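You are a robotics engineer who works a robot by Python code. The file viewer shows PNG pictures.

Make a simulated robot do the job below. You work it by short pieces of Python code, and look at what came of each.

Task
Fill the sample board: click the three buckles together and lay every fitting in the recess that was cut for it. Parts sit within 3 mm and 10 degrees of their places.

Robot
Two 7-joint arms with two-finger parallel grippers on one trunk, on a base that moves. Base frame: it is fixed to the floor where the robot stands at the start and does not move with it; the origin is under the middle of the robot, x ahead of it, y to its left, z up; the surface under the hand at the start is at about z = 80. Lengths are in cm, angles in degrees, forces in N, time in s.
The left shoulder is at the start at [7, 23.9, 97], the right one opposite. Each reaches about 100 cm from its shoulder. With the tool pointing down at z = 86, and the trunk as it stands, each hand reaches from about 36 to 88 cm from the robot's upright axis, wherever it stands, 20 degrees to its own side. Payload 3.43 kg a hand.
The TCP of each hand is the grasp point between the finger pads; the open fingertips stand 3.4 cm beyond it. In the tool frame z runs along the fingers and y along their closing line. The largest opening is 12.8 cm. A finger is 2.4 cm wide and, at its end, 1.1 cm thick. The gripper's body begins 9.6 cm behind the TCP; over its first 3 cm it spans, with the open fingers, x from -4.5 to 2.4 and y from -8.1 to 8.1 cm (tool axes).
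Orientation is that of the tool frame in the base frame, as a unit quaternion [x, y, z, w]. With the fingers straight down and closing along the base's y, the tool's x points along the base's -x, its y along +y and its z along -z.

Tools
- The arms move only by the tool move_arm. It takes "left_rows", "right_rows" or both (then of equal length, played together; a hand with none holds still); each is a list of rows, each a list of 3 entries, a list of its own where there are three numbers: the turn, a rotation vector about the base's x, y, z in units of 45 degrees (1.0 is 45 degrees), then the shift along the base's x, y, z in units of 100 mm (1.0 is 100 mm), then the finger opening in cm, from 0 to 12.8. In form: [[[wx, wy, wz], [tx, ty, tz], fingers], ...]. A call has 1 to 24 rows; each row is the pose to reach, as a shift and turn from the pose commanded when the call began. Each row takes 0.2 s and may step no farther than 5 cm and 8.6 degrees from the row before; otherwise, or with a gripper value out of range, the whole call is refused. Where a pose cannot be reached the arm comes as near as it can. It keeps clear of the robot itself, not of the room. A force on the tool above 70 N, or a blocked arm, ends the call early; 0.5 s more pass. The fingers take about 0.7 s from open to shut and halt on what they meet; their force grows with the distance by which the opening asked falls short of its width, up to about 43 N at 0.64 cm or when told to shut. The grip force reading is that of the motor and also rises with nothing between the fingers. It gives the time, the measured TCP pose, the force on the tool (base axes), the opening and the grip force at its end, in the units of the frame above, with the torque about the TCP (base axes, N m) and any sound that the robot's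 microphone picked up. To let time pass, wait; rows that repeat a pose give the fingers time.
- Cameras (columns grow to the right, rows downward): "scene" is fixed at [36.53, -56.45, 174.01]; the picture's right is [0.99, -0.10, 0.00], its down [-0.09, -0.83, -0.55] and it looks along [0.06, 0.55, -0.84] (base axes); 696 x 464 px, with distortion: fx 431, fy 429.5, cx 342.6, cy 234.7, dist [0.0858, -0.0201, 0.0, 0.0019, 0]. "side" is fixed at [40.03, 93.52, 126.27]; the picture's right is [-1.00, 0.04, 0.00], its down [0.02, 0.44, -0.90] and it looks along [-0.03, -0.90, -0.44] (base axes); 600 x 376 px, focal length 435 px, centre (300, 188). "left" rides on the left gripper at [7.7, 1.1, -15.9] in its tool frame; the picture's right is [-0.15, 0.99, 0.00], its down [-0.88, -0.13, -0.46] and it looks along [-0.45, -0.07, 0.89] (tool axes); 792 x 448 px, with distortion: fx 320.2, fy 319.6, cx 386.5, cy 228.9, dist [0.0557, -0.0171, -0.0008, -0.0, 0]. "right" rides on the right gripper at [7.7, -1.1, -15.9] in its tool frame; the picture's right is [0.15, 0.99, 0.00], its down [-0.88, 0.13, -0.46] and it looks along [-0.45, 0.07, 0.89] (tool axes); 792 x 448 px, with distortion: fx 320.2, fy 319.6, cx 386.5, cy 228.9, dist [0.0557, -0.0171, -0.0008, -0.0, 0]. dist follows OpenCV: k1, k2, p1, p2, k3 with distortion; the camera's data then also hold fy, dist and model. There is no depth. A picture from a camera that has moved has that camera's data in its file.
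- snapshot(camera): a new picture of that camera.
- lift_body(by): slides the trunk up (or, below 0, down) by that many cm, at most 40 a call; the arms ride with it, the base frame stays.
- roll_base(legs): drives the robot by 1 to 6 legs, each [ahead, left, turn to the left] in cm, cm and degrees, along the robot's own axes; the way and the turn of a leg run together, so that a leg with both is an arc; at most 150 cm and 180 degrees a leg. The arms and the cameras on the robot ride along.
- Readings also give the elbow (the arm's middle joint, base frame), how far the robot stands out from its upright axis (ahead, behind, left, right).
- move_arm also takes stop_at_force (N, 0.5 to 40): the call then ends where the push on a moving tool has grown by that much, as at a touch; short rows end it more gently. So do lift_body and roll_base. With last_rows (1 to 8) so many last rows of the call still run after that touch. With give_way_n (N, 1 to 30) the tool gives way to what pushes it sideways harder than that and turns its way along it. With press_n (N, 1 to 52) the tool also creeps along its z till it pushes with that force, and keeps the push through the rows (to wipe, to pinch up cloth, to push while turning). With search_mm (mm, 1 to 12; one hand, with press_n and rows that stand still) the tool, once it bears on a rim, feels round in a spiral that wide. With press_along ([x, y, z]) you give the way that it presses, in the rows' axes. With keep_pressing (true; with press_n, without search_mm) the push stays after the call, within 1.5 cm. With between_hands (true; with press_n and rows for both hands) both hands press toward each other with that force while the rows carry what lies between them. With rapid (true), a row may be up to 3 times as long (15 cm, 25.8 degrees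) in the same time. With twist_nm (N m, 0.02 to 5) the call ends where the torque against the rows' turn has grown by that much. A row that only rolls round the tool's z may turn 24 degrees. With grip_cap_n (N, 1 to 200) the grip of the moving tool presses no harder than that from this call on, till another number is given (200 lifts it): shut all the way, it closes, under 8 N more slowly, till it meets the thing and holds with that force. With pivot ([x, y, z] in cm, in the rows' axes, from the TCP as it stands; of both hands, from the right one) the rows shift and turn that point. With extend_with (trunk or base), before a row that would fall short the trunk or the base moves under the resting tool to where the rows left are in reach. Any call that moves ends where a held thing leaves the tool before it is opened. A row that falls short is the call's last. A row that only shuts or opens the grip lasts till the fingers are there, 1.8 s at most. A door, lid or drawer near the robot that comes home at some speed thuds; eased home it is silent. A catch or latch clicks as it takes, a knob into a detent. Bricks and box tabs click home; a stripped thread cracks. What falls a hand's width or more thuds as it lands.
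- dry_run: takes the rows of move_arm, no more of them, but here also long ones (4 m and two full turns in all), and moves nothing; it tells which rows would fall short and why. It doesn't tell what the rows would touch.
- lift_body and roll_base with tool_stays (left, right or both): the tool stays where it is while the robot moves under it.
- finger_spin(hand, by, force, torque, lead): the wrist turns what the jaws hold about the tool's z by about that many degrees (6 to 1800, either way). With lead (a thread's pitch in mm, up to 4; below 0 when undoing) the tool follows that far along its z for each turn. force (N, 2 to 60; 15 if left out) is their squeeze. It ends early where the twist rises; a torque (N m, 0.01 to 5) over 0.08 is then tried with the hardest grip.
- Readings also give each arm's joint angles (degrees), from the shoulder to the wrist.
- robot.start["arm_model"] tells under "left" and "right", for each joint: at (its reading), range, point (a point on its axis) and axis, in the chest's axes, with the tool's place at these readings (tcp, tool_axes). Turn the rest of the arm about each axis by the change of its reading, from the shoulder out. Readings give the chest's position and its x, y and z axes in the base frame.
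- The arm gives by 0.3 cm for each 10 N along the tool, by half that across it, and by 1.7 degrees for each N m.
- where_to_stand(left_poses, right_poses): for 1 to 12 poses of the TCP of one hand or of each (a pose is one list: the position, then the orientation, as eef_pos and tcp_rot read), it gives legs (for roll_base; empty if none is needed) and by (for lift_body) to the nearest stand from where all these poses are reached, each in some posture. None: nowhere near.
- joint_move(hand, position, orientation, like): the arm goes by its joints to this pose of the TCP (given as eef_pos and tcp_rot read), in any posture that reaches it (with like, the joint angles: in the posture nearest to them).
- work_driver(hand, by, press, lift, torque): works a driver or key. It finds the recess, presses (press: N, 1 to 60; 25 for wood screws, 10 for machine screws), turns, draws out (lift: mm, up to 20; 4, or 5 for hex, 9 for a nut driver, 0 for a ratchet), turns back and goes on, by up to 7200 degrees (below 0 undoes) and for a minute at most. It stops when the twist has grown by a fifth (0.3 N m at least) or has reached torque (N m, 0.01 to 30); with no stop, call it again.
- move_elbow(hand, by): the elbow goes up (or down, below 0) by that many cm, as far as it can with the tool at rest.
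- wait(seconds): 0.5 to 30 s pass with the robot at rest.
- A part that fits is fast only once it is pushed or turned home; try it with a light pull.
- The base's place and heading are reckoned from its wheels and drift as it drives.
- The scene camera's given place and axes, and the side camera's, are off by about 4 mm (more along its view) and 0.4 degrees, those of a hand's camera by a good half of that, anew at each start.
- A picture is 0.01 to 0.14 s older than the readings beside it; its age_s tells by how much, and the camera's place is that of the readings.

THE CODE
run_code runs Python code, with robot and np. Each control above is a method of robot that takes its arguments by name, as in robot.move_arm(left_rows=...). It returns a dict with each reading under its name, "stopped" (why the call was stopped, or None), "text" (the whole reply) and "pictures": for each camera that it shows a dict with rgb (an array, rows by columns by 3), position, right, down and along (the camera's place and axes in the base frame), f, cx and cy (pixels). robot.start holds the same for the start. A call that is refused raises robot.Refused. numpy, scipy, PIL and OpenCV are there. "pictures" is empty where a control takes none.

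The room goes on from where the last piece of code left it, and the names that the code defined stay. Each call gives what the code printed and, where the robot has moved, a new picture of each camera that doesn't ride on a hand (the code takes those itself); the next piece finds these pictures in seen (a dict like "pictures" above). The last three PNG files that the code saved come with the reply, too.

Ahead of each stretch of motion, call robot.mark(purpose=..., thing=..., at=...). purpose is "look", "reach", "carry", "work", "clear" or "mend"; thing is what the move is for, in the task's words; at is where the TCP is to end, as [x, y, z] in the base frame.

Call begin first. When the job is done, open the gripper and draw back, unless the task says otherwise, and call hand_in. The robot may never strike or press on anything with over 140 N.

Request:
begin()

```text
The code runs in /workdir/runs/start0.
time_s: 0.0
left_eef_pos: [59.82, 27.92, 114.04]
left_tcp_rot: [-0.001, 1.0, 0.001, -0.001]
left_contact_force: [0.6, -1.0, -0.3]
left_ft_torque: [0.03, 0.01, 0.03]
left_finger_gap: 12.82
left_finger_force: 0.2
left_joint angles: [132.9, 33.7, -99.5, 70.3, -60.4, 115.2, -139.6]
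left_elbow: [34.82, 45.28, 122.43]
right_eef_pos: [49.4, -17.01, 108.7]
right_tcp_rot: [0.0, 1.0, -0.001, 0.0]
right_contact_force: [0.5, 0.1, -0.9]
right_ft_torque: [0.01, 0.0, -0.01]
right_finger_gap: 12.8
right_finger_force: 0.1
right_joint angles: [120.3, 33.8, -75.1, 98.6, -57.6, 115.1, -104.4]
right_elbow: [38.73, -45.18, 116.43]
trunk travel left (down, up): [-45.0, 49.0]
robot x, y, heading: [0.1, -0.17, 0.1]
stands out: [65.7, 29.9, 52.9, 53.0]
chest position: [0.44, 0.03, 96.94]
chest axes: [[1.0, 0.0, -0.004], [0.0, 1.0, -0.0002], [0.004, 0.0002, 1.0]]
at 0 s; pictures: scene, side
```

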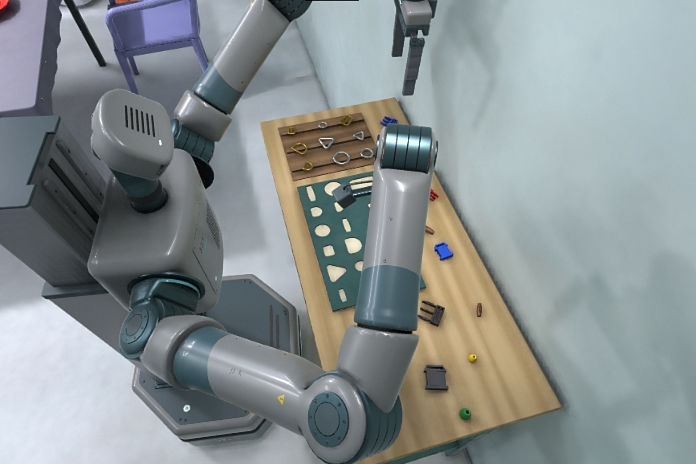

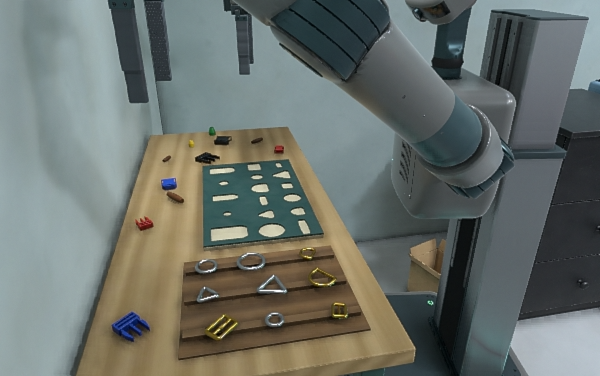

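```python
import numpy as np, cv2, json, os
from PIL import Image
print(robot.start.keys())
print(robot.start['text'][:3000])
P={}
for c in ['scene','side','left','right']:
    r=robot.snapshot(camera=c)
    P[c]=r['pictures'][c]
    print(c,{k:v for k,v in P[c].items() if k!='rgb'})
def save(im,name,s=1):
    if s!=1: im=cv2.resize(im,None,fx=s,fy=s,interpolation=cv2.INTER_CUBIC)
    Image.fromarray(im).save(name)
save(P['left']['rgb'],'l.png',2); save(P['right']['rgb'],'r.png',2); save(P['side']['rgb'],'s.png',2.5)
print(os.getcwd())
```

```text
dict_keys(['stopped', 'text', 'time_s', 'left_eef_pos', 'left_tcp_rot', 'left_contact_force', 'left_ft_torque', 'left_finger_gap', 'left_finger_force', 'left_joint angles', 'left_elbow', 'right_eef_pos', 'right_tcp_rot', 'right_contact_force', 'right_ft_torque', 'right_finger_gap', 'right_finger_force', 'right_joint angles', 'right_elbow', 'trunk travel left (down, up)', 'robot x, y, heading', 'stands out', 'chest position', 'chest axes', 'pictures', 'arm_model'])
time_s: 0.0
left_eef_pos: [59.82, 27.92, 114.04]
left_tcp_rot: [-0.001, 1.0, 0.001, -0.001]
left_contact_force: [0.6, -1.0, -0.3]
left_ft_torque: [0.03, 0.01, 0.03]
left_finger_gap: 12.82
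left_finger_force: 0.2
left_joint angles: [132.9, 33.7, -99.5, 70.3, -60.4, 115.2, -139.6]
left_elbow: [34.82, 45.28, 122.43]
right_eef_pos: [49.4, -17.01, 108.7]
right_tcp_rot: [0.0, 1.0, -0.001, 0.0]
right_contact_force: [0.5, 0.1, -0.9]
right_ft_torque: [0.01, 0.0, -0.01]
right_finger_gap: 12.8
right_finger_force: 0.1
right_joint angles: [120.3, 33.8, -75.1, 98.6, -57.6, 115.1, -104.4]
right_elbow: [38.73, -45.18, 116.43]
trunk travel left (down, up): [-45.0, 49.0]
robot x, y, heading: [0.1, -0.17, 0.1]
stands out: [65.7, 29.9, 52.9, 53.0]
chest position: [0.44, 0.03, 96.94]
chest axes: [[1.0, 0.0, -0.004], [0.0, 1.0, -0.0002], [0.004, 0.0002, 1.0]]
scene {'position': array([ 36.53, -56.45, 174.01]), 'right': array([ 0.9947, -0.1025,  0.    ]), 'down': array([-0.0856, -0.8312, -0.5494]), 'along': array([ 0.0563,  0.5465, -0.8356]), 'f': 431.0, 'cx': 342.6, 'cy': 234.7, 'fy': 429.5, 'dist': array([ 0.0858, -0.0201,  0.    ,  0.0019,  0.    ]), 'model': 'radial', 'age_s': 0.046}
side {'position': array([ 40.03,  93.52, 126.27]), 'right': array([-0.9994,  0.0353,  0.    ]), 'down': array([ 0.0155,  0.438 , -0.8988]), 'along': array([-0.0318, -0.8983, -0.4383]), 'f': 435.0, 'cx': 300.0, 'cy': 188.0, 'age_s': 0.021}
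left {'position': array([ 52.36,  29.1 , 130.06]), 'right': array([ 0.1466,  0.9892, -0.0016]), 'down': array([ 0.8806, -0.1297,  0.4557]), 'along': array([ 0.4506, -0.0682, -0.8902]), 'f': 320.2, 'cx': 386.5, 'cy': 228.9, 'fy': 319.6, 'dist': array([ 0.0557, -0.0171, -0.0008, -0.    ,  0.    ]), 'model': 'radial', 'age_s': 0.038}
right {'position': array([ 41.78, -18.13, 124.53]), 'right': array([-1.478e-01,  9.891e-01,  5.000e-04]), 'down': array([0.8813, 0.1315, 0.454 ]), 'along': array([ 0.4489,  0.0675, -0.891 ]), 'f': 320.2, 'cx': 386.5, 'cy': 228.9, 'fy': 319.6, 'dist': array([ 0.0557, -0.0171, -0.0008, -0.    ,  0.    ]), 'model': 'radial', 'age_s': 0.034}
/workdir/runs/start0
at 0 s; pictures: l.png, r.png, s.png
```

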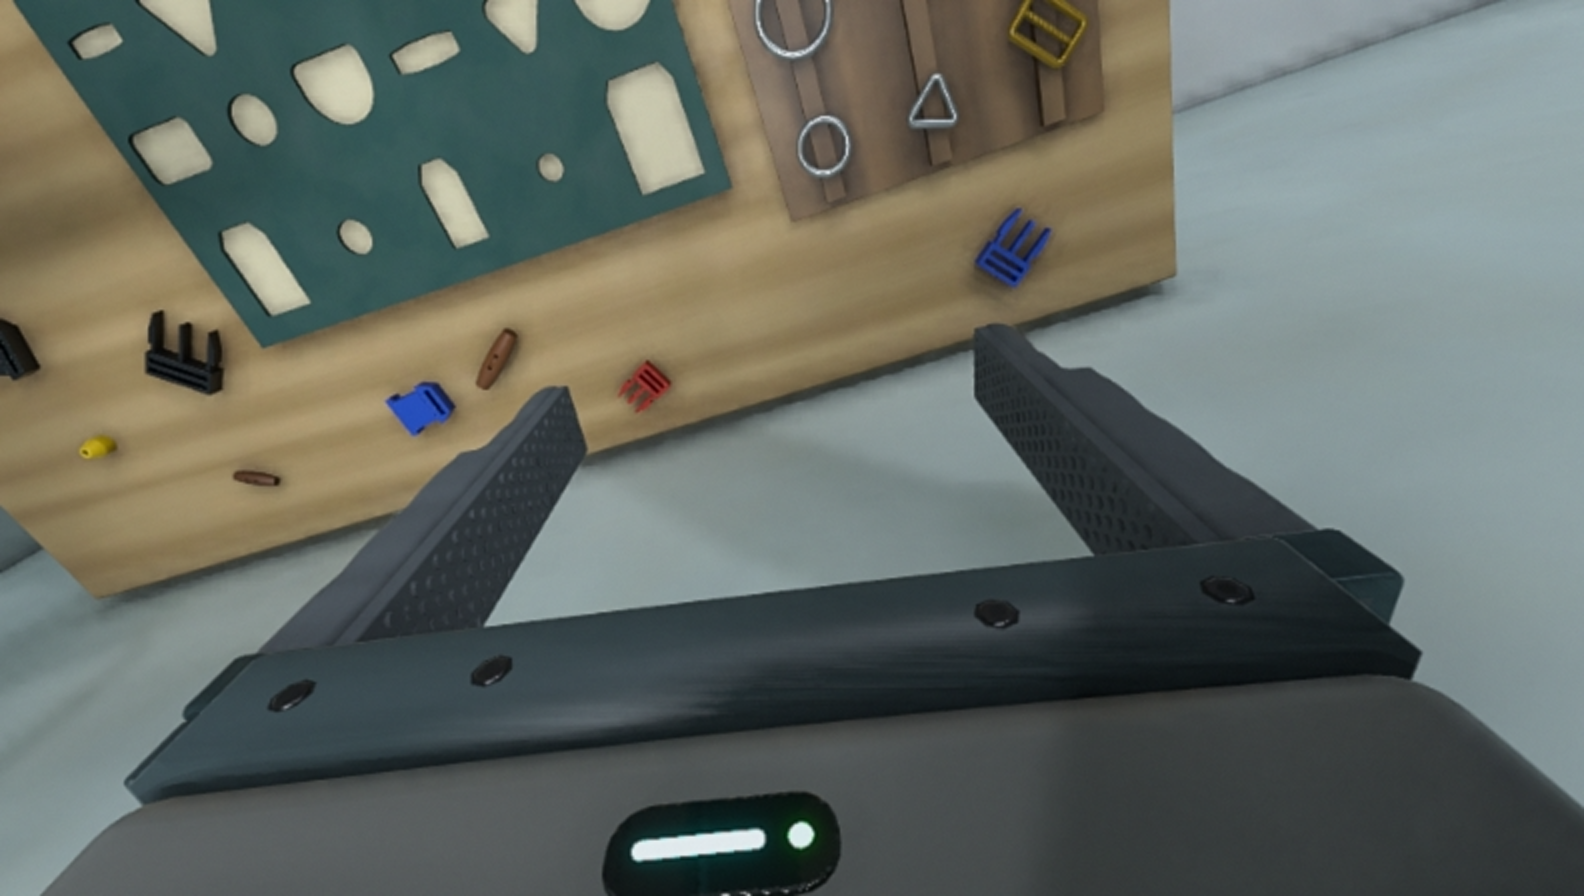

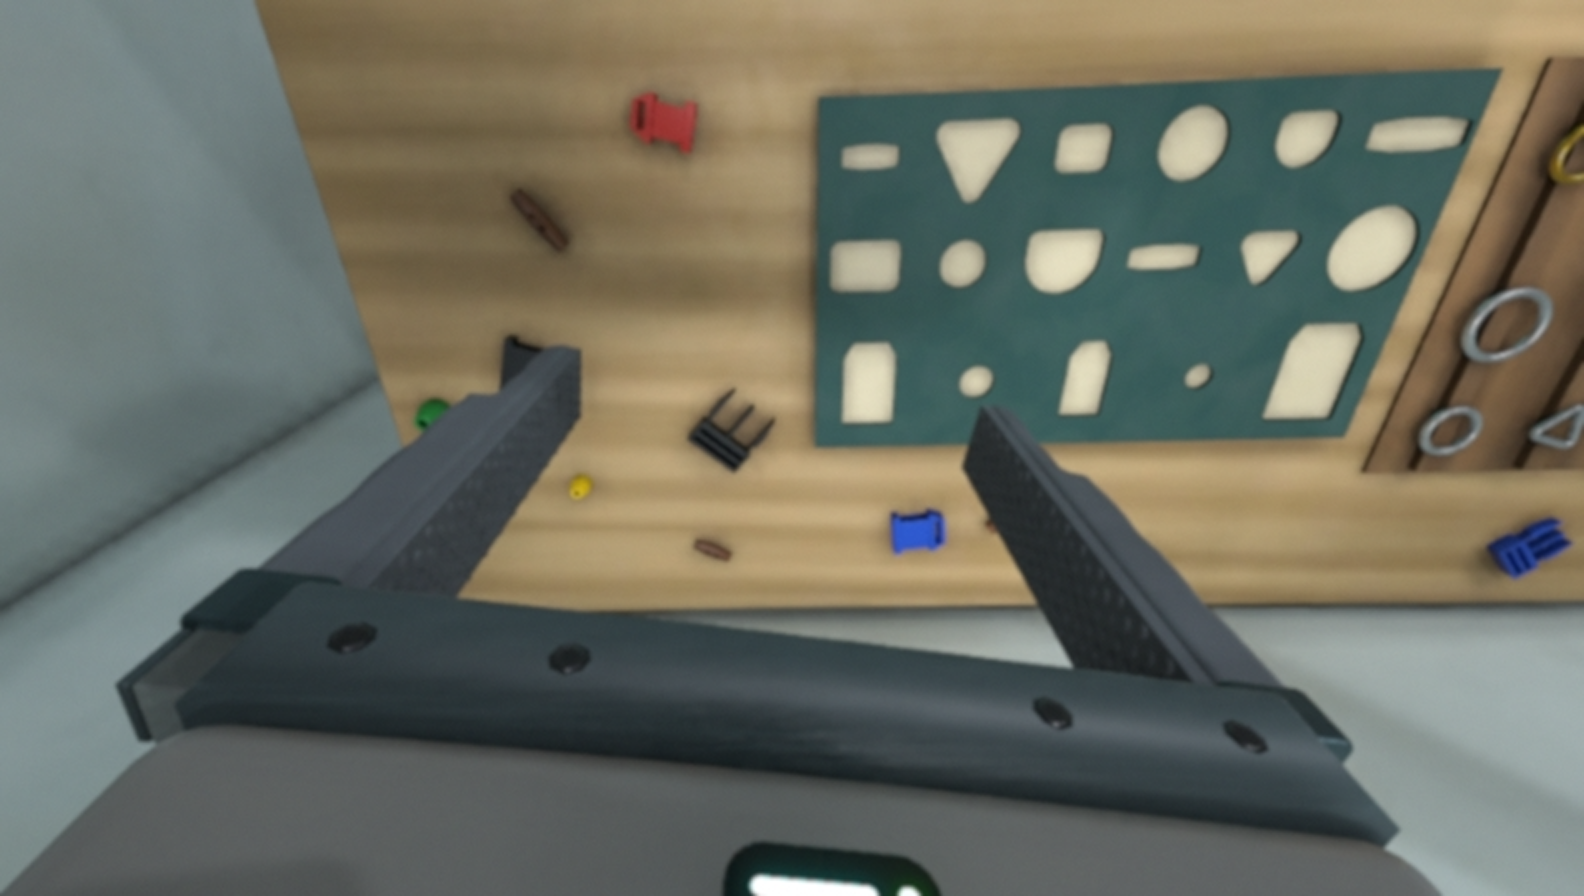

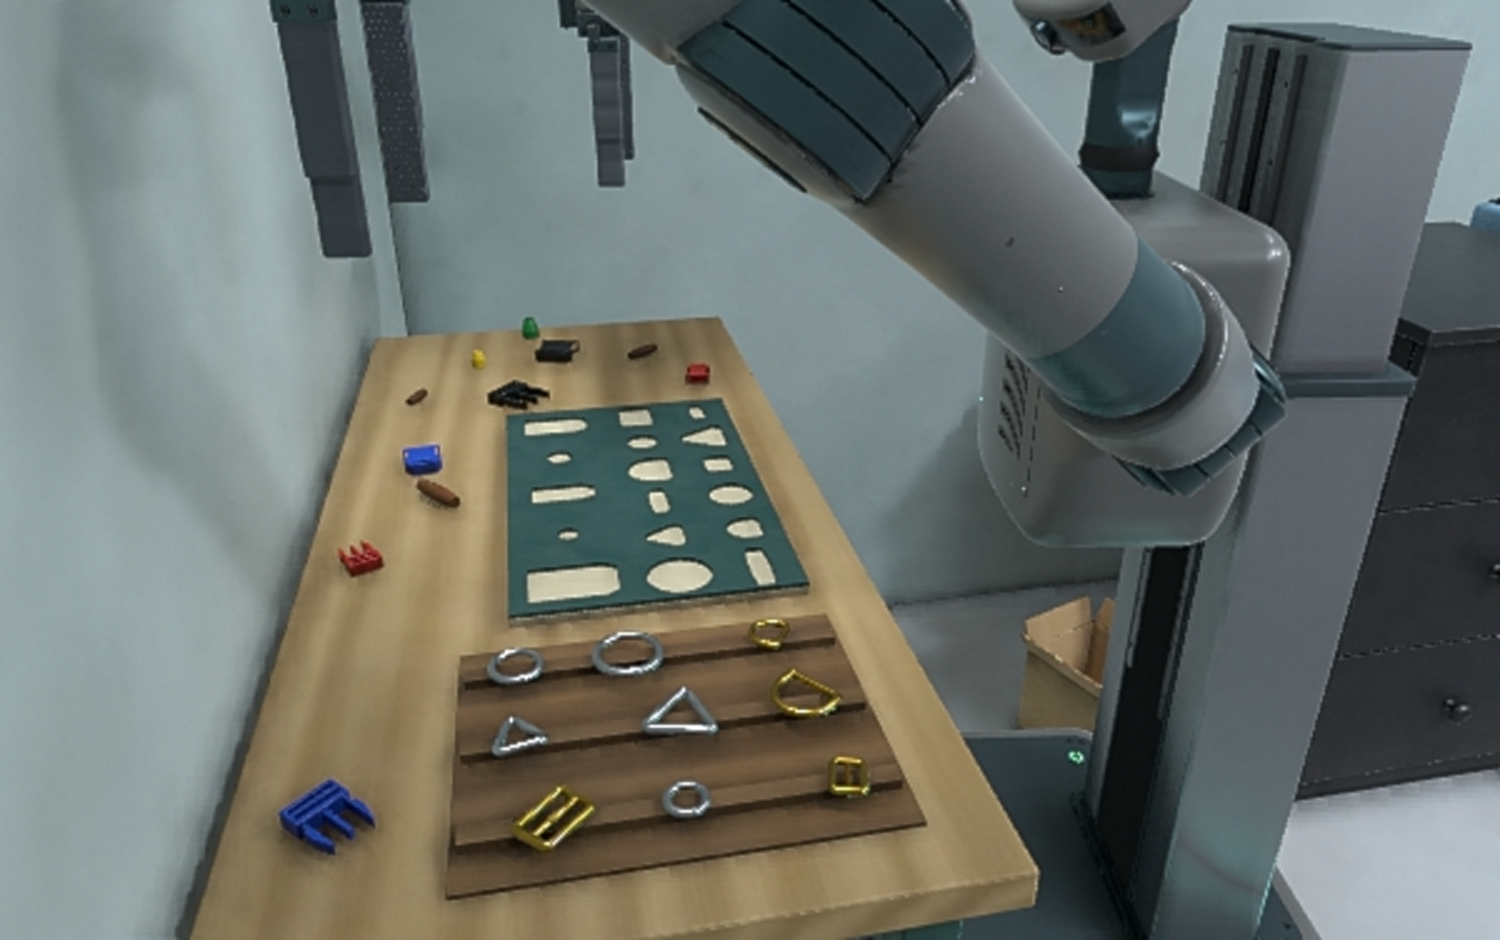

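```python
from scipy.spatial.transform import Rotation as Rot
import pickle
def K_(p): return np.array([[p['f'],0,p['cx']],[0,p.get('fy',p['f']),p['cy']],[0,0,1.]])
def D_(p): return np.array(p.get('dist',np.zeros(5)),float)
def R_(p):
    M=np.array([p['right'],p['down'],p['along']],float)
    u,s,vt=np.linalg.svd(M); return u@vt
def proj(p,X):
    X=np.asarray(X,float); sh=X.shape[:-1]
    c=(X.reshape(-1,3)-p['position'])@R_(p).T
    z=np.maximum(c[:,2],1e-3)
    x=c[:,0]/z;y=c[:,1]/z;k1,k2,p1,p2,k3=D_(p)
    r2=x*x+y*y;r2c=np.minimum(r2,3.0);f=1+k1*r2c+k2*r2c**2+k3*r2c**3
    xd=x*f+2*p1*x*y+p2*(r2+2*x*x);yd=y*f+p1*(r2+2*y*y)+2*p2*x*y
    K=K_(p)
    return np.stack([K[0,0]*xd+K[0,2],K[1,1]*yd+K[1,2]],-1).reshape(*sh,2)
def ray(p,uv):
    uv=np.asarray(uv,float).reshape(-1,1,2)
    n=cv2.undistortPointsIter(uv,K_(p),D_(p),None,None,(3,50,1e-9)).reshape(-1,2)
    d=np.c_[n,np.ones(len(n))]@R_(p)
    return d/np.linalg.norm(d,axis=1,keepdims=True)
def onz(p,uv,z):
    d=ray(p,uv); t=(z-p['position'][2])/d[:,2]
    o=p['position']+d*t[:,None]
    return o[0] if np.ndim(uv)==1 else o
def tri(obs):
    A=np.zeros((3,3));b=np.zeros(3)
    for p,uv in obs:
        d=ray(p,uv)[0];M=np.eye(3)-np.outer(d,d);A+=M;b+=M@p['position']
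    X=np.linalg.solve(A,b)
    return X,[np.round(proj(p,X)-uv,1) for p,uv in obs]
def ortho(p,x0,x1,y0,y1,z,s=20,grid=0):
    # picture: up = +x, left = +y
    xs=x1-(np.arange(int((x1-x0)*s))+.5)/s; ys=y1-(np.arange(int((y1-y0)*s))+.5)/s
    X,Y=np.meshgrid(xs,ys,indexing='ij')
    uv=proj(p,np.stack([X,Y,np.full_like(X,z)],-1)).astype(np.float32)
    im=cv2.remap(p['rgb'],uv[...,0],uv[...,1],cv2.INTER_CUBIC)
    if grid:
        ov=im.copy()
        for x in np.arange(np.ceil(x0/grid)*grid,x1,grid):
            r=int((x1-x)*s); cv2.line(ov,(0,r),(ov.shape[1],r),(255,255,255),1)
        for y in np.arange(np.ceil(y0/grid)*grid,y1,grid):
            c=int((y1-y)*s); cv2.line(ov,(c,0),(c,ov.shape[0]),(255,255,255),1)
        im=cv2.addWeighted(im,.75,ov,.25,0)
        for x in np.arange(np.ceil(x0/grid)*grid,x1,grid):
            cv2.putText(im,'%g'%x,(2,int((x1-x)*s)-2),0,.45,(255,255,0),1)
        for y in np.arange(np.ceil(y0/grid)*grid,y1,grid):
            cv2.putText(im,'%g'%y,(int((y1-y)*s)+2,12),0,.45,(255,255,0),1)
    return im
P0=P
# corners of the board
print(tri([(P['left'],np.array([261,346])/2),(P['right'],np.array([815,446])/2),(P['side'],np.array([507,414])/2.5)]))
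print(tri([(P['left'],np.array([731,187])/2),(P['right'],np.array([1343,435])/2),(P['side'],np.array([509,616])/2.5)]))
print(tri([(P['scene'],np.array([297,187])),(P['right'],np.array([1502,68])/2),(P['side'],np.array([809,584])/2.5)]))
print(tri([(P['scene'],np.array([332,311])),(P['right'],np.array([818,97])/2),(P['side'],np.array([722,399])/2.5)]))
for c in ['left','right','side']:
    save(ortho(P[c],25,80,-55,50,80.5,16,5),'o_%s.png'%c)
```

```text
(array([ 61.7794284 , -11.8808411 ,  81.71082945]), [array([-1.1,  0.4]), array([ 0.6, -0.8]), array([-0.4,  0.3])])
(array([55.56165416, 25.52142754, 81.38678815]), [array([-0.5, -0.2]), array([ 0.6, -0.6]), array([-0.8,  0.1])])
(array([32.69114989, 21.63355344, 81.19886568]), [array([ 3.1, -1. ]), array([ 1.4, -7.2]), array([1.1, 0.2])])
(array([ 39.08625696, -16.12039185,  81.22002426]), [array([ 3.7, -1.9]), array([-2. , -8.5]), array([0.4, 0.6])])
at 0 s; pictures: o_left.png, o_right.png, o_side.png
```

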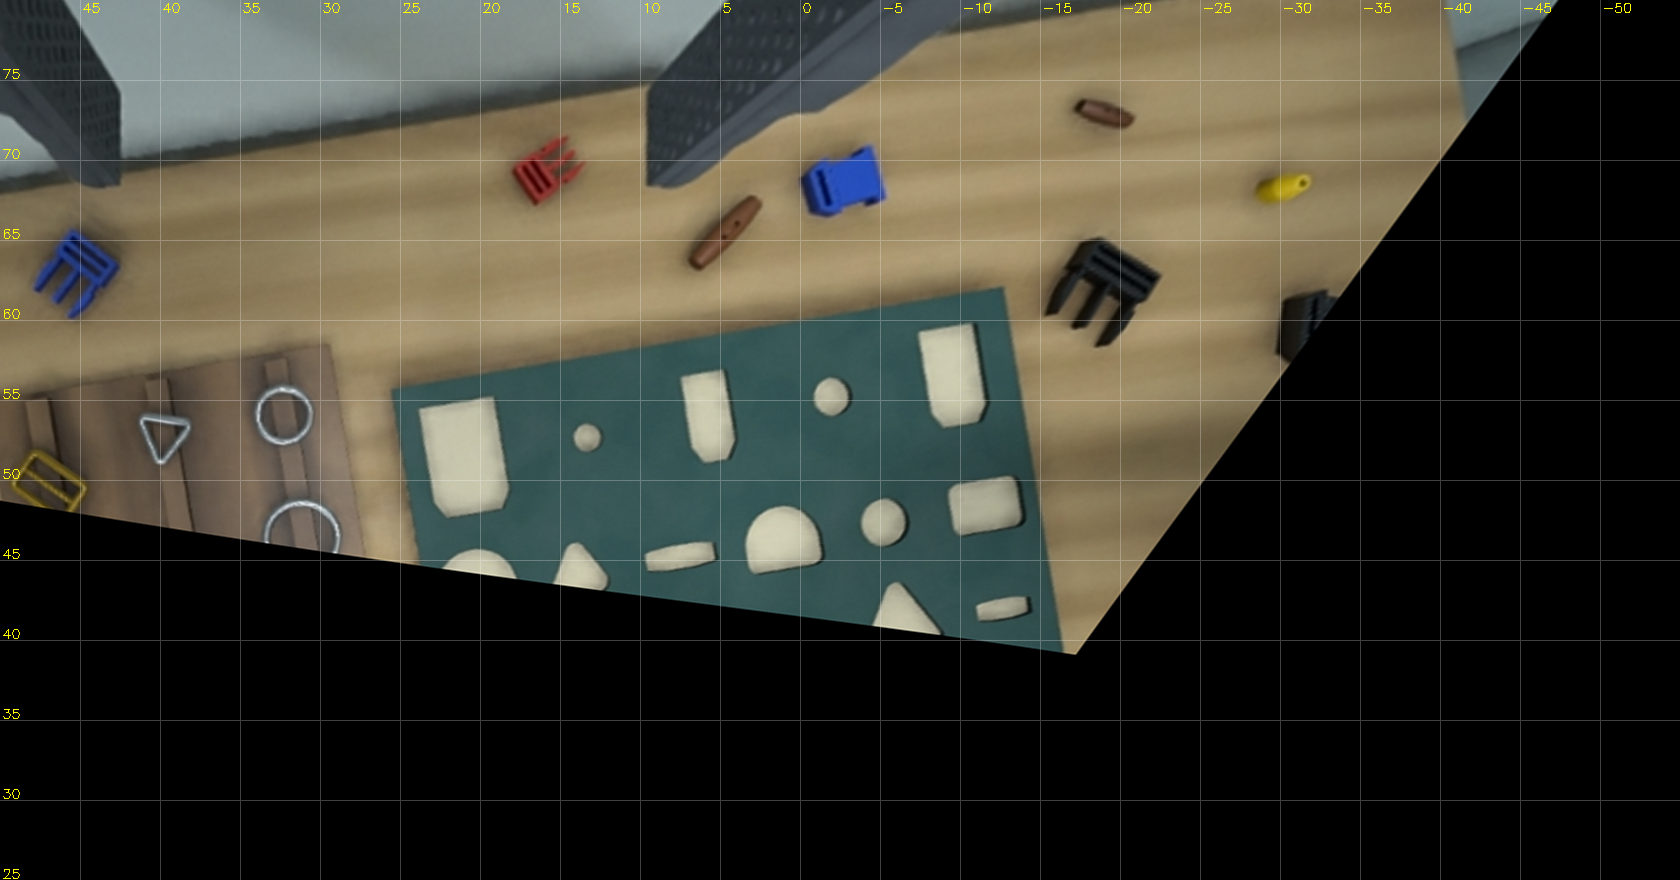

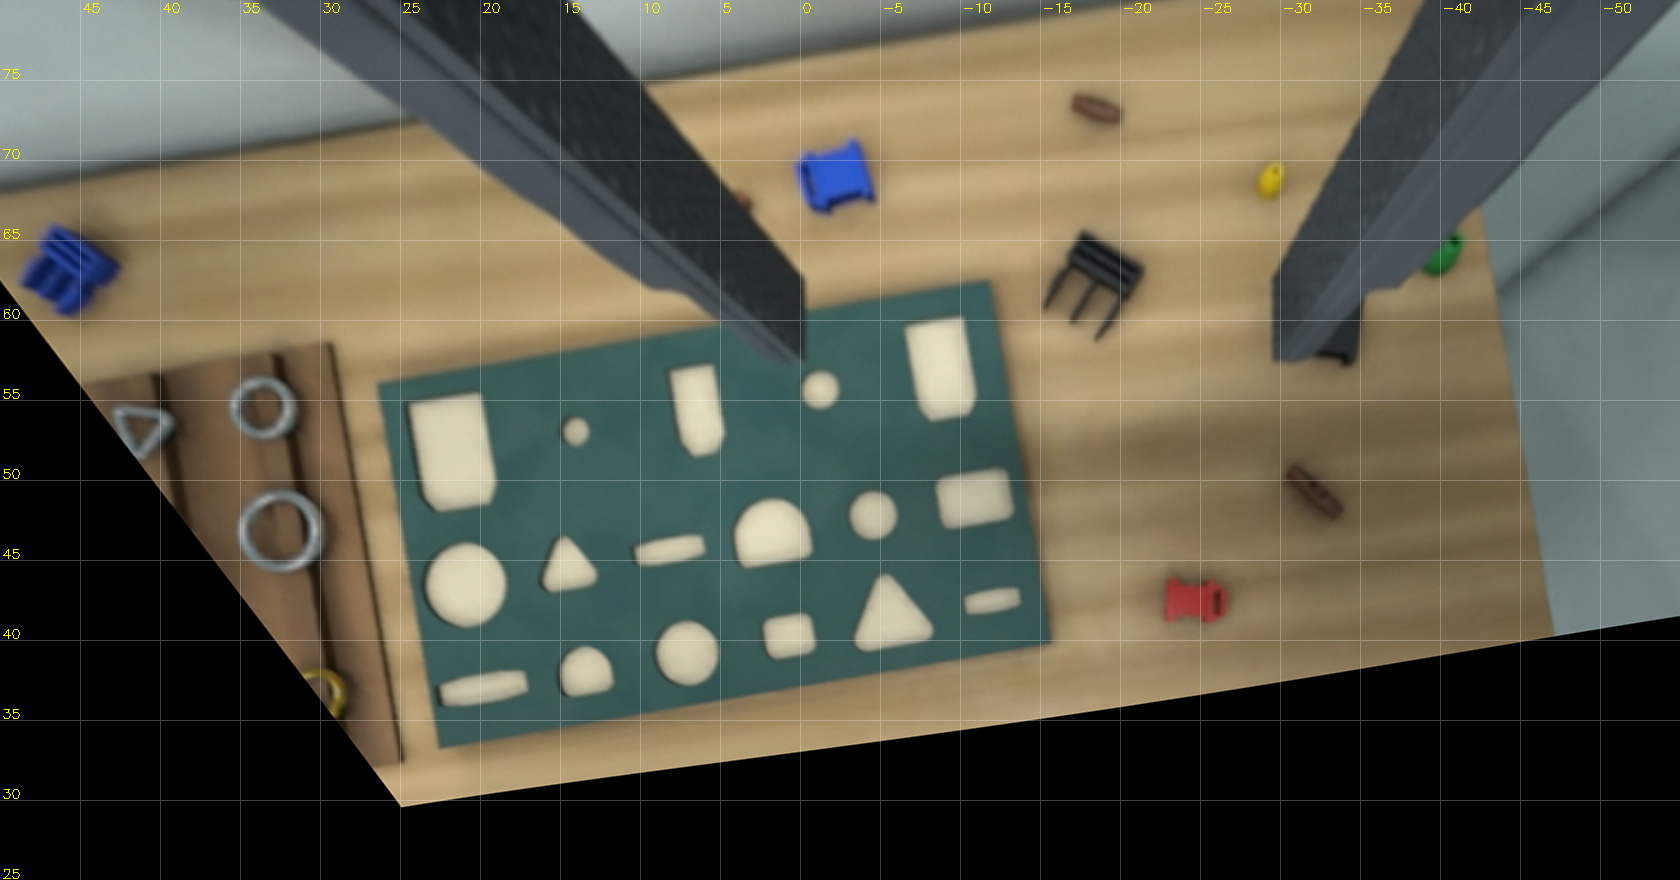

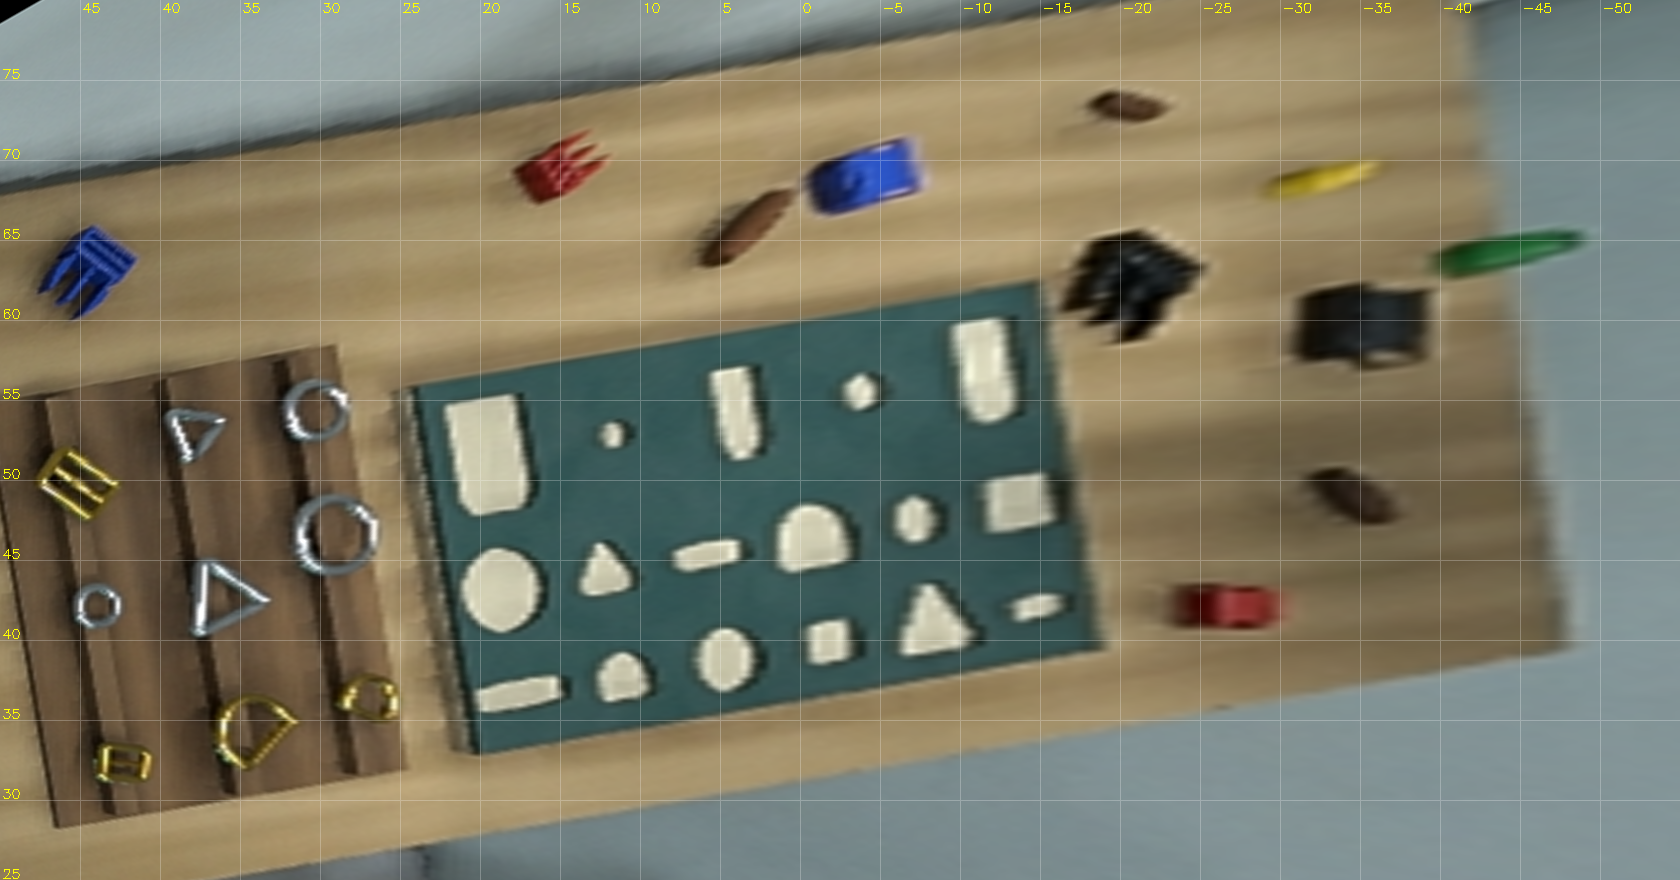

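```python
import time
print(json.dumps(robot.start['arm_model'],default=lambda o:np.array(o).tolist()))
print('floor line left',onz(P['left'],np.array([[1177,112],[1350,57],[1525,1]])/2,0))
print('floor line scene',onz(P['scene'],np.array([[297,28],[313,67],[329,105]]),0))
print('table edge',onz(P['left'],np.array([[1176,275],[800,395],[400,511],[98,598]])/2,80.3))
save(P['scene']['rgb'],'s.png',2.4)
save(P['left']['rgb'][130:270,0:350],'a.png',4.5)
save(P['left']['rgb'][0:180,350:640],'b.png',5)
```

```text
{"left": {"at": [132.91, 33.66, -99.53, 70.26, -60.37, 115.18, -139.63], "range": [[-66.0, 170.0], [-23.0, 147.0], [-147.0, 147.0], [2.0, 144.0], [-164.0, 164.0], [-115.0, 115.0], [-172.0, 172.0]], "point": [[6.61, 16.31, 0.07], [6.61, 23.92, 0.07], [14.42, 31.05, 7.38], [34.3, 44.98, 25.28], [43.01, 41.28, 31.38], [58.73, 27.88, 41.23], [58.77, 27.88, 35.73]], "axis": [[0.0, -1.0, -0.0002], [-0.6837, -0.0002, 0.7297], [-0.6074, -0.5541, -0.5692], [0.6074, 0.138, -0.7824], [-0.6871, 0.5855, -0.4302], [0.6469, 0.7626, 0.0047], [-0.007, -0.0002, 1.0]], "slides": [false, false, false, false, false, false, false], "tcp": [58.9, 27.89, 17.63], "tool_axes": [[-1.0, -0.001, -0.007], [-0.001, 1.0, 0.0002], [0.007, 0.0002, -1.0]]}, "right": {"at": [120.26, 33.78, -75.1, 98.56, -57.6, 115.12, -104.4], "range": [[-66.0, 170.0], [-23.0, 147.0], [-147.0, 147.0], [2.0, 144.0], [-164.0, 164.0], [-115.0, 115.0], [-172.0, 172.0]], "point": [[6.61, -16.35, 0.06], [6.61, -23.96, 0.06], [15.82, -31.11, 5.48], [38.38, -45.17, 19.73], [43.25, -37.13, 25.92], [48.34, -17.06, 35.68], [48.38, -17.06, 30.18]], "axis": [[0.0, -1.0, -0.0002], [0.5073, 0.0002, -0.8618], [0.7162, -0.5562, 0.4215], [-0.6135, -0.2139, 0.7602], [0.2223, 0.8769, 0.4262], [-0.9685, 0.2488, -0.0067], [0.007, 0.0, -1.0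]], "slides": [false, false, false, false, false, false, false], "tcp": [48.5, -17.06, 12.08], "tool_axes": [[-1.0, 0.0002, -0.007], [0.0002, 1.0, 0.0], [0.007, 0.0, -1.0]]}}
floor line left [[ 61.35824946  98.8139559    0.        ]
 [ 57.71883902 125.67244062   0.        ]
 [ 53.95394118 151.35570273   0.        ]]
floor line scene [[3.44164092e+01 2.30507827e+02 0.00000000e+00]
 [4.25462617e+01 1.87398484e+02 0.00000000e+00]
 [4.96654968e+01 1.50741145e+02 2.84217094e-14]]
table edge [[ 66.76200279  57.28902786  80.3       ]
 [ 72.06886469  28.36565133  80.3       ]
 [ 78.00179838  -8.61553649  80.3       ]
 [ 83.05150945 -39.91664493  80.3       ]]
at 0 s; pictures: s.png, a.png, b.png
```

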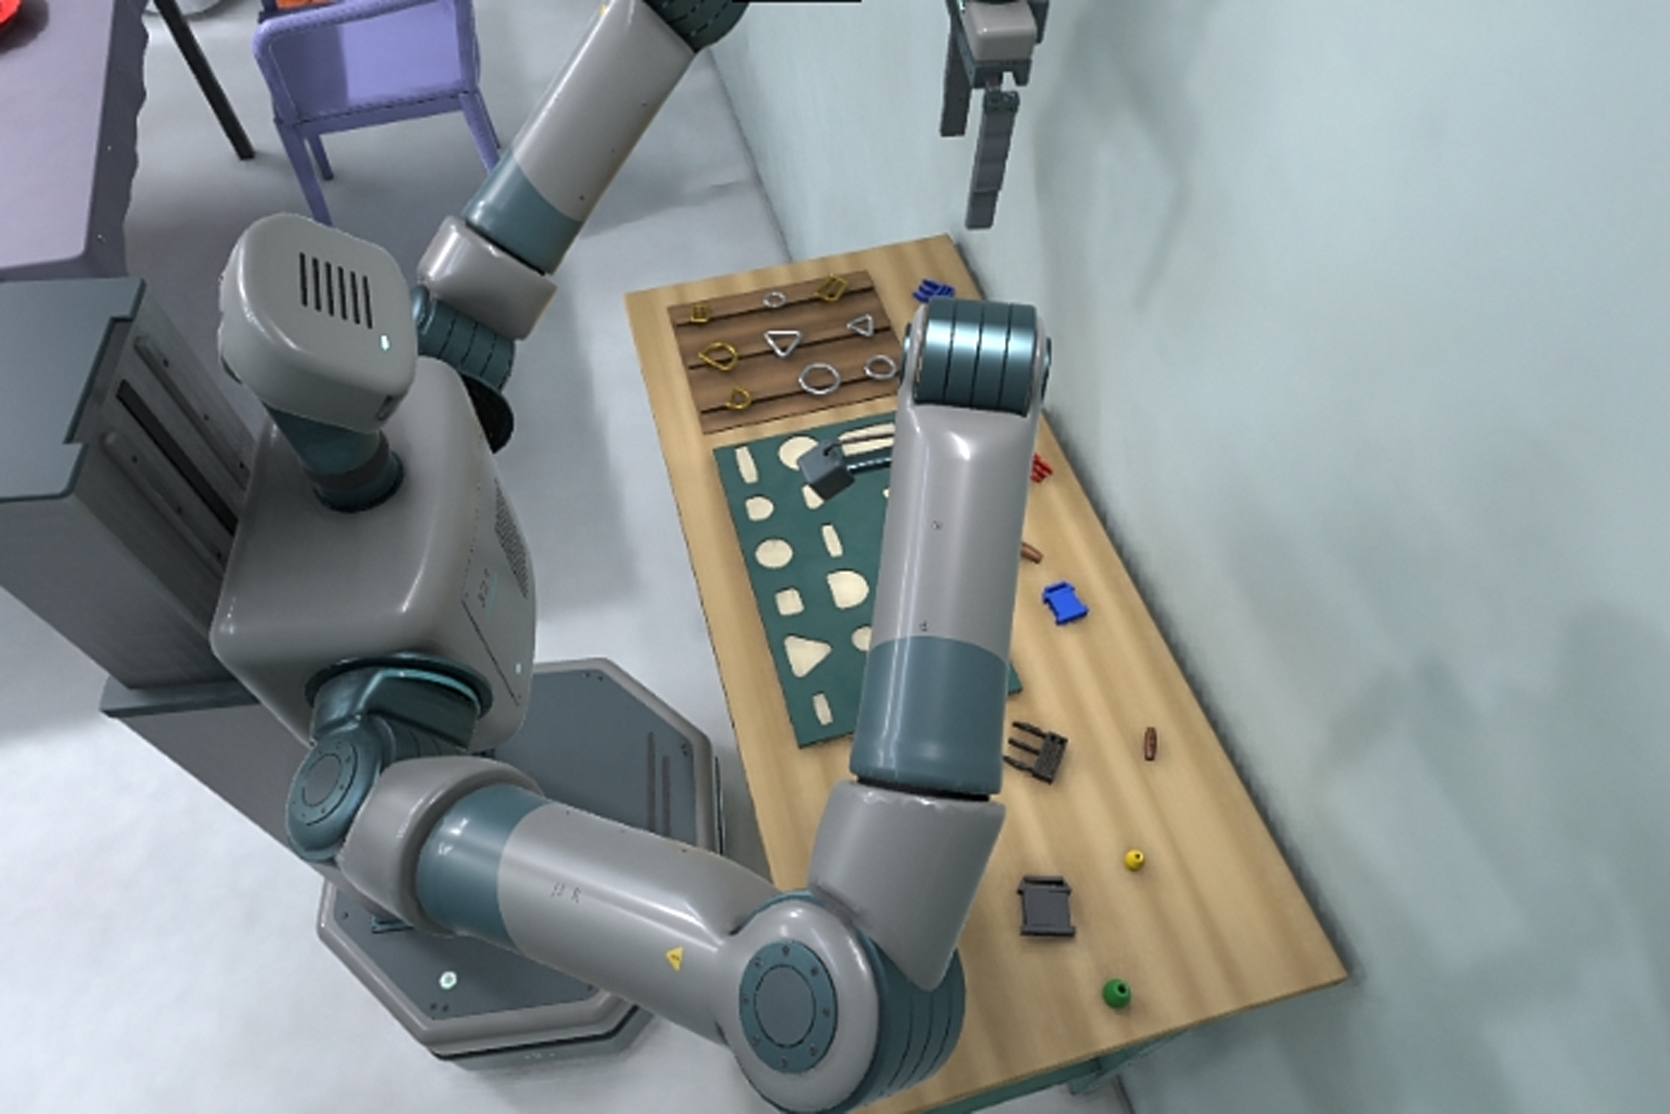

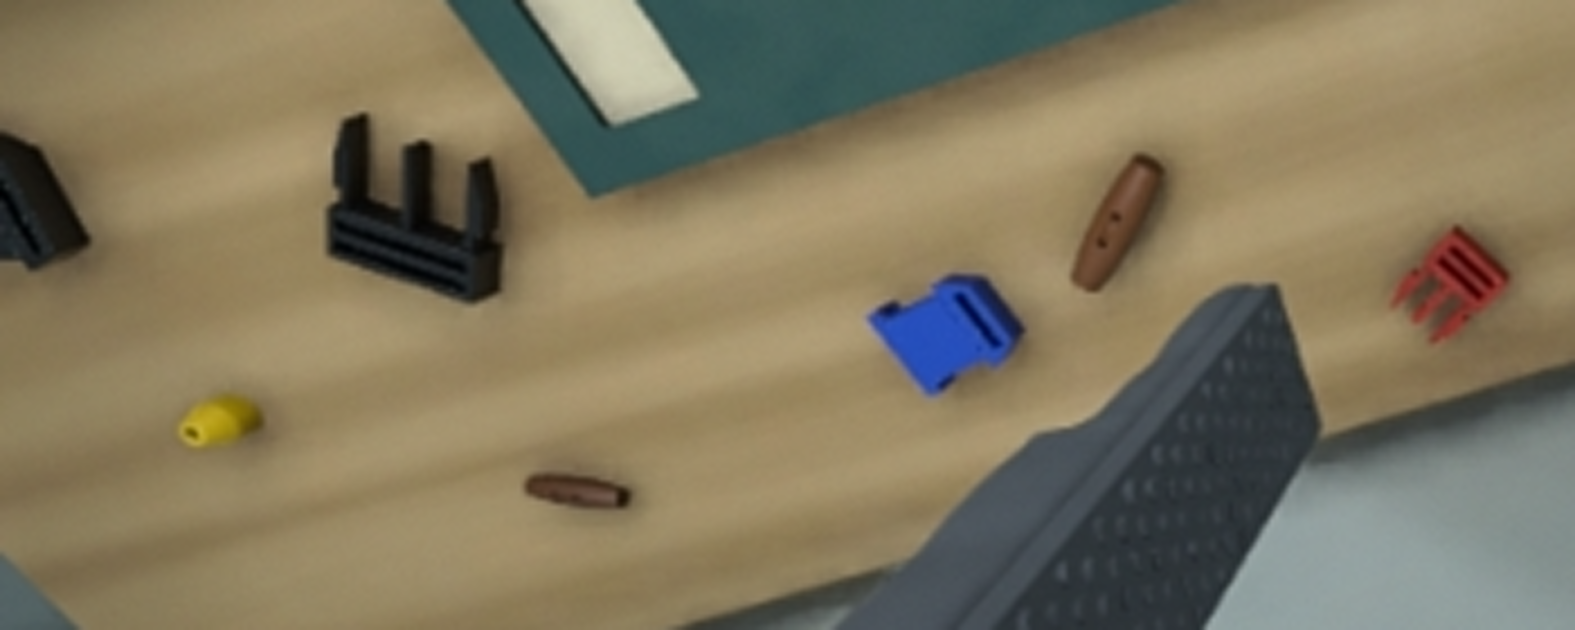

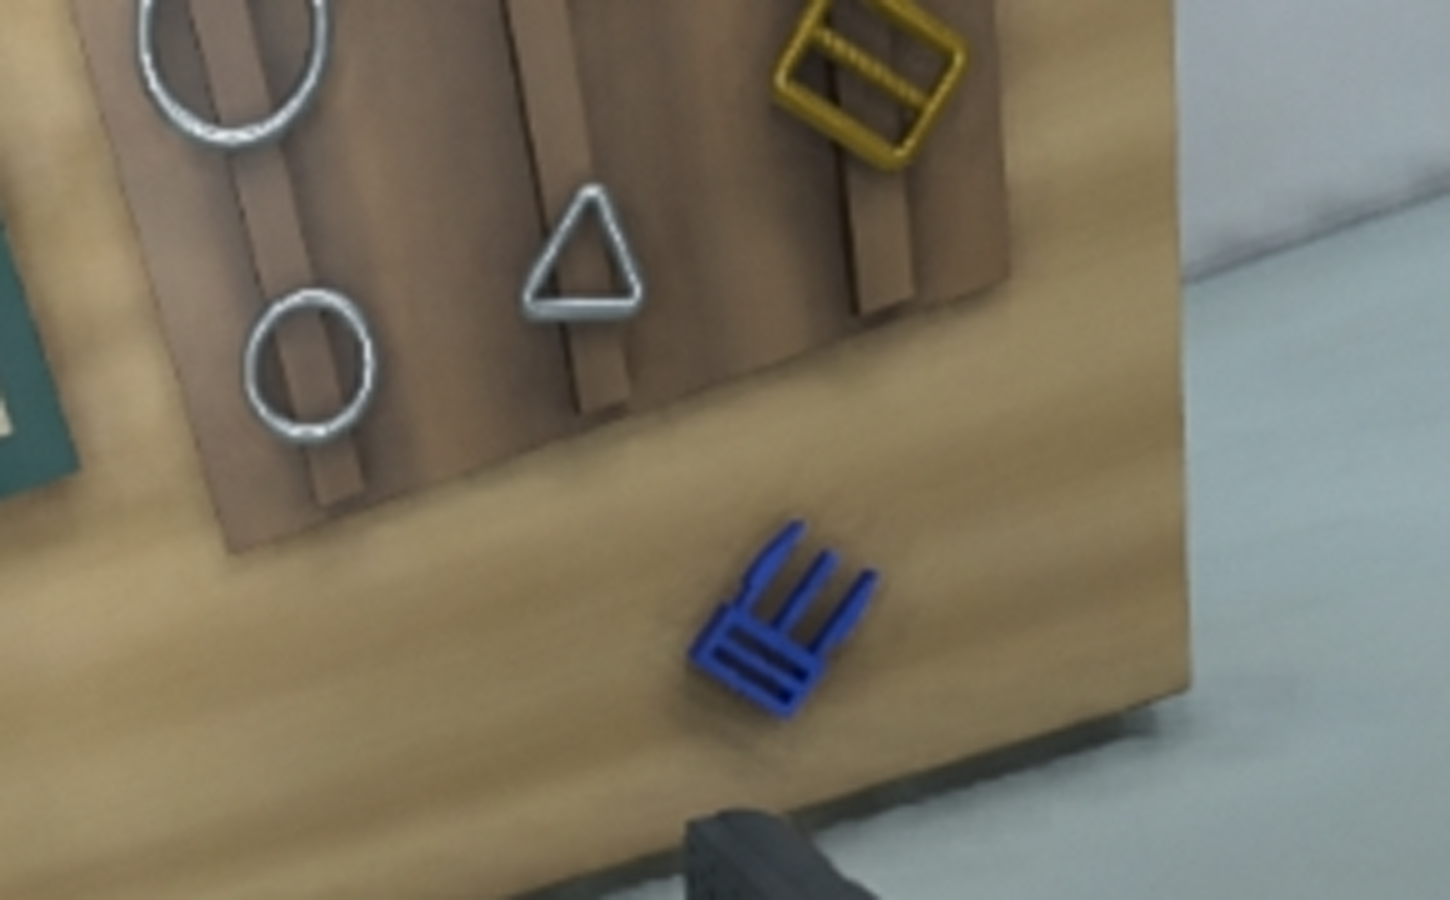

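```python
S0=robot.start
def pose(r,h): return np.array(r[h+'_eef_pos'],float),Rot.from_quat(r[h+'_tcp_rot'])
r=robot.snapshot(camera='left'); print(r.keys()); print(r['text'])
def totool(p,pos,R):
    q=dict(p); q['position']=R.inv().apply(p['position']-pos)
    for k in ['right','down','along']: q[k]=R.inv().apply(p[k])
    return q
for h in ['left','right']:
    t=totool(P[h],*pose(S0,h)); print(h,[np.round(t[k],4) for k in ['position','right','down','along']])
t=totool(P['left'],*pose(S0,'left'))
def onax(p,uv,ax,v):
    d=ray(p,uv); tt=(v-p['position'][ax])/d[:,ax]; return np.round(p['position']+d*tt[:,None],2)
print('tips',onax(t,np.array([[567,387],[587,445],[974,330],[975,390]])/2,2,3.4))
print('rail',onax(t,np.array([[255,657],[125,783],[143,803],[1275,538],[1421,655],[1410,680]])/2,2,-9.6))
print('rail',onax(t,np.array([[255,657],[125,783],[143,803],[1275,538],[1421,655],[1410,680]])/2,0,2.4))
print('carr',onax(t,np.array([[240,657],[184,712],[1335,530],[1403,578]])/2,2,-9.6))
save(ortho(P['scene'],36,78,-46,-8,81,36,5),'a.png')
```

```text
dict_keys(['stopped', 'text', 'taken', 'pictures'])
taken
left [array([  7.4896,   1.227 , -16.0026]), array([-0.1486,  0.9889,  0.0033]), array([-0.8794, -0.1305, -0.4577]), array([-0.4522, -0.0709,  0.8892])]
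right [array([  7.62  ,  -1.1517, -15.8277]), array([ 0.1478,  0.9891, -0.0025]), array([-0.8813,  0.1306, -0.4543]), array([-0.4489,  0.0693,  0.8909])]
tips [[ 1.12 -6.48  3.4 ]
 [-0.98 -6.43  3.4 ]
 [ 1.08  6.43  3.4 ]
 [-0.91  6.46  3.4 ]]
rail [[ 2.33 -6.37 -9.6 ]
 [ 0.35 -9.37 -9.6 ]
 [-0.11 -9.38 -9.6 ]
 [ 2.33  6.35 -9.6 ]
 [ 0.22  8.45 -9.6 ]
 [-0.22  8.44 -9.6 ]]
rail [[  2.4   -6.27  -9.68]
 [  2.4   -6.33 -11.44]
 [  2.4   -5.88 -11.71]
 [  2.4    6.27  -9.69]
 [  2.4    6.28 -11.52]
 [  2.4    5.99 -11.78]]
carr [[ 2.37 -6.55 -9.6 ]
 [ 1.55 -7.78 -9.6 ]
 [ 2.35  6.98 -9.6 ]
 [ 1.53  7.9  -9.6 ]]
at 0 s; pictures: a.png
```

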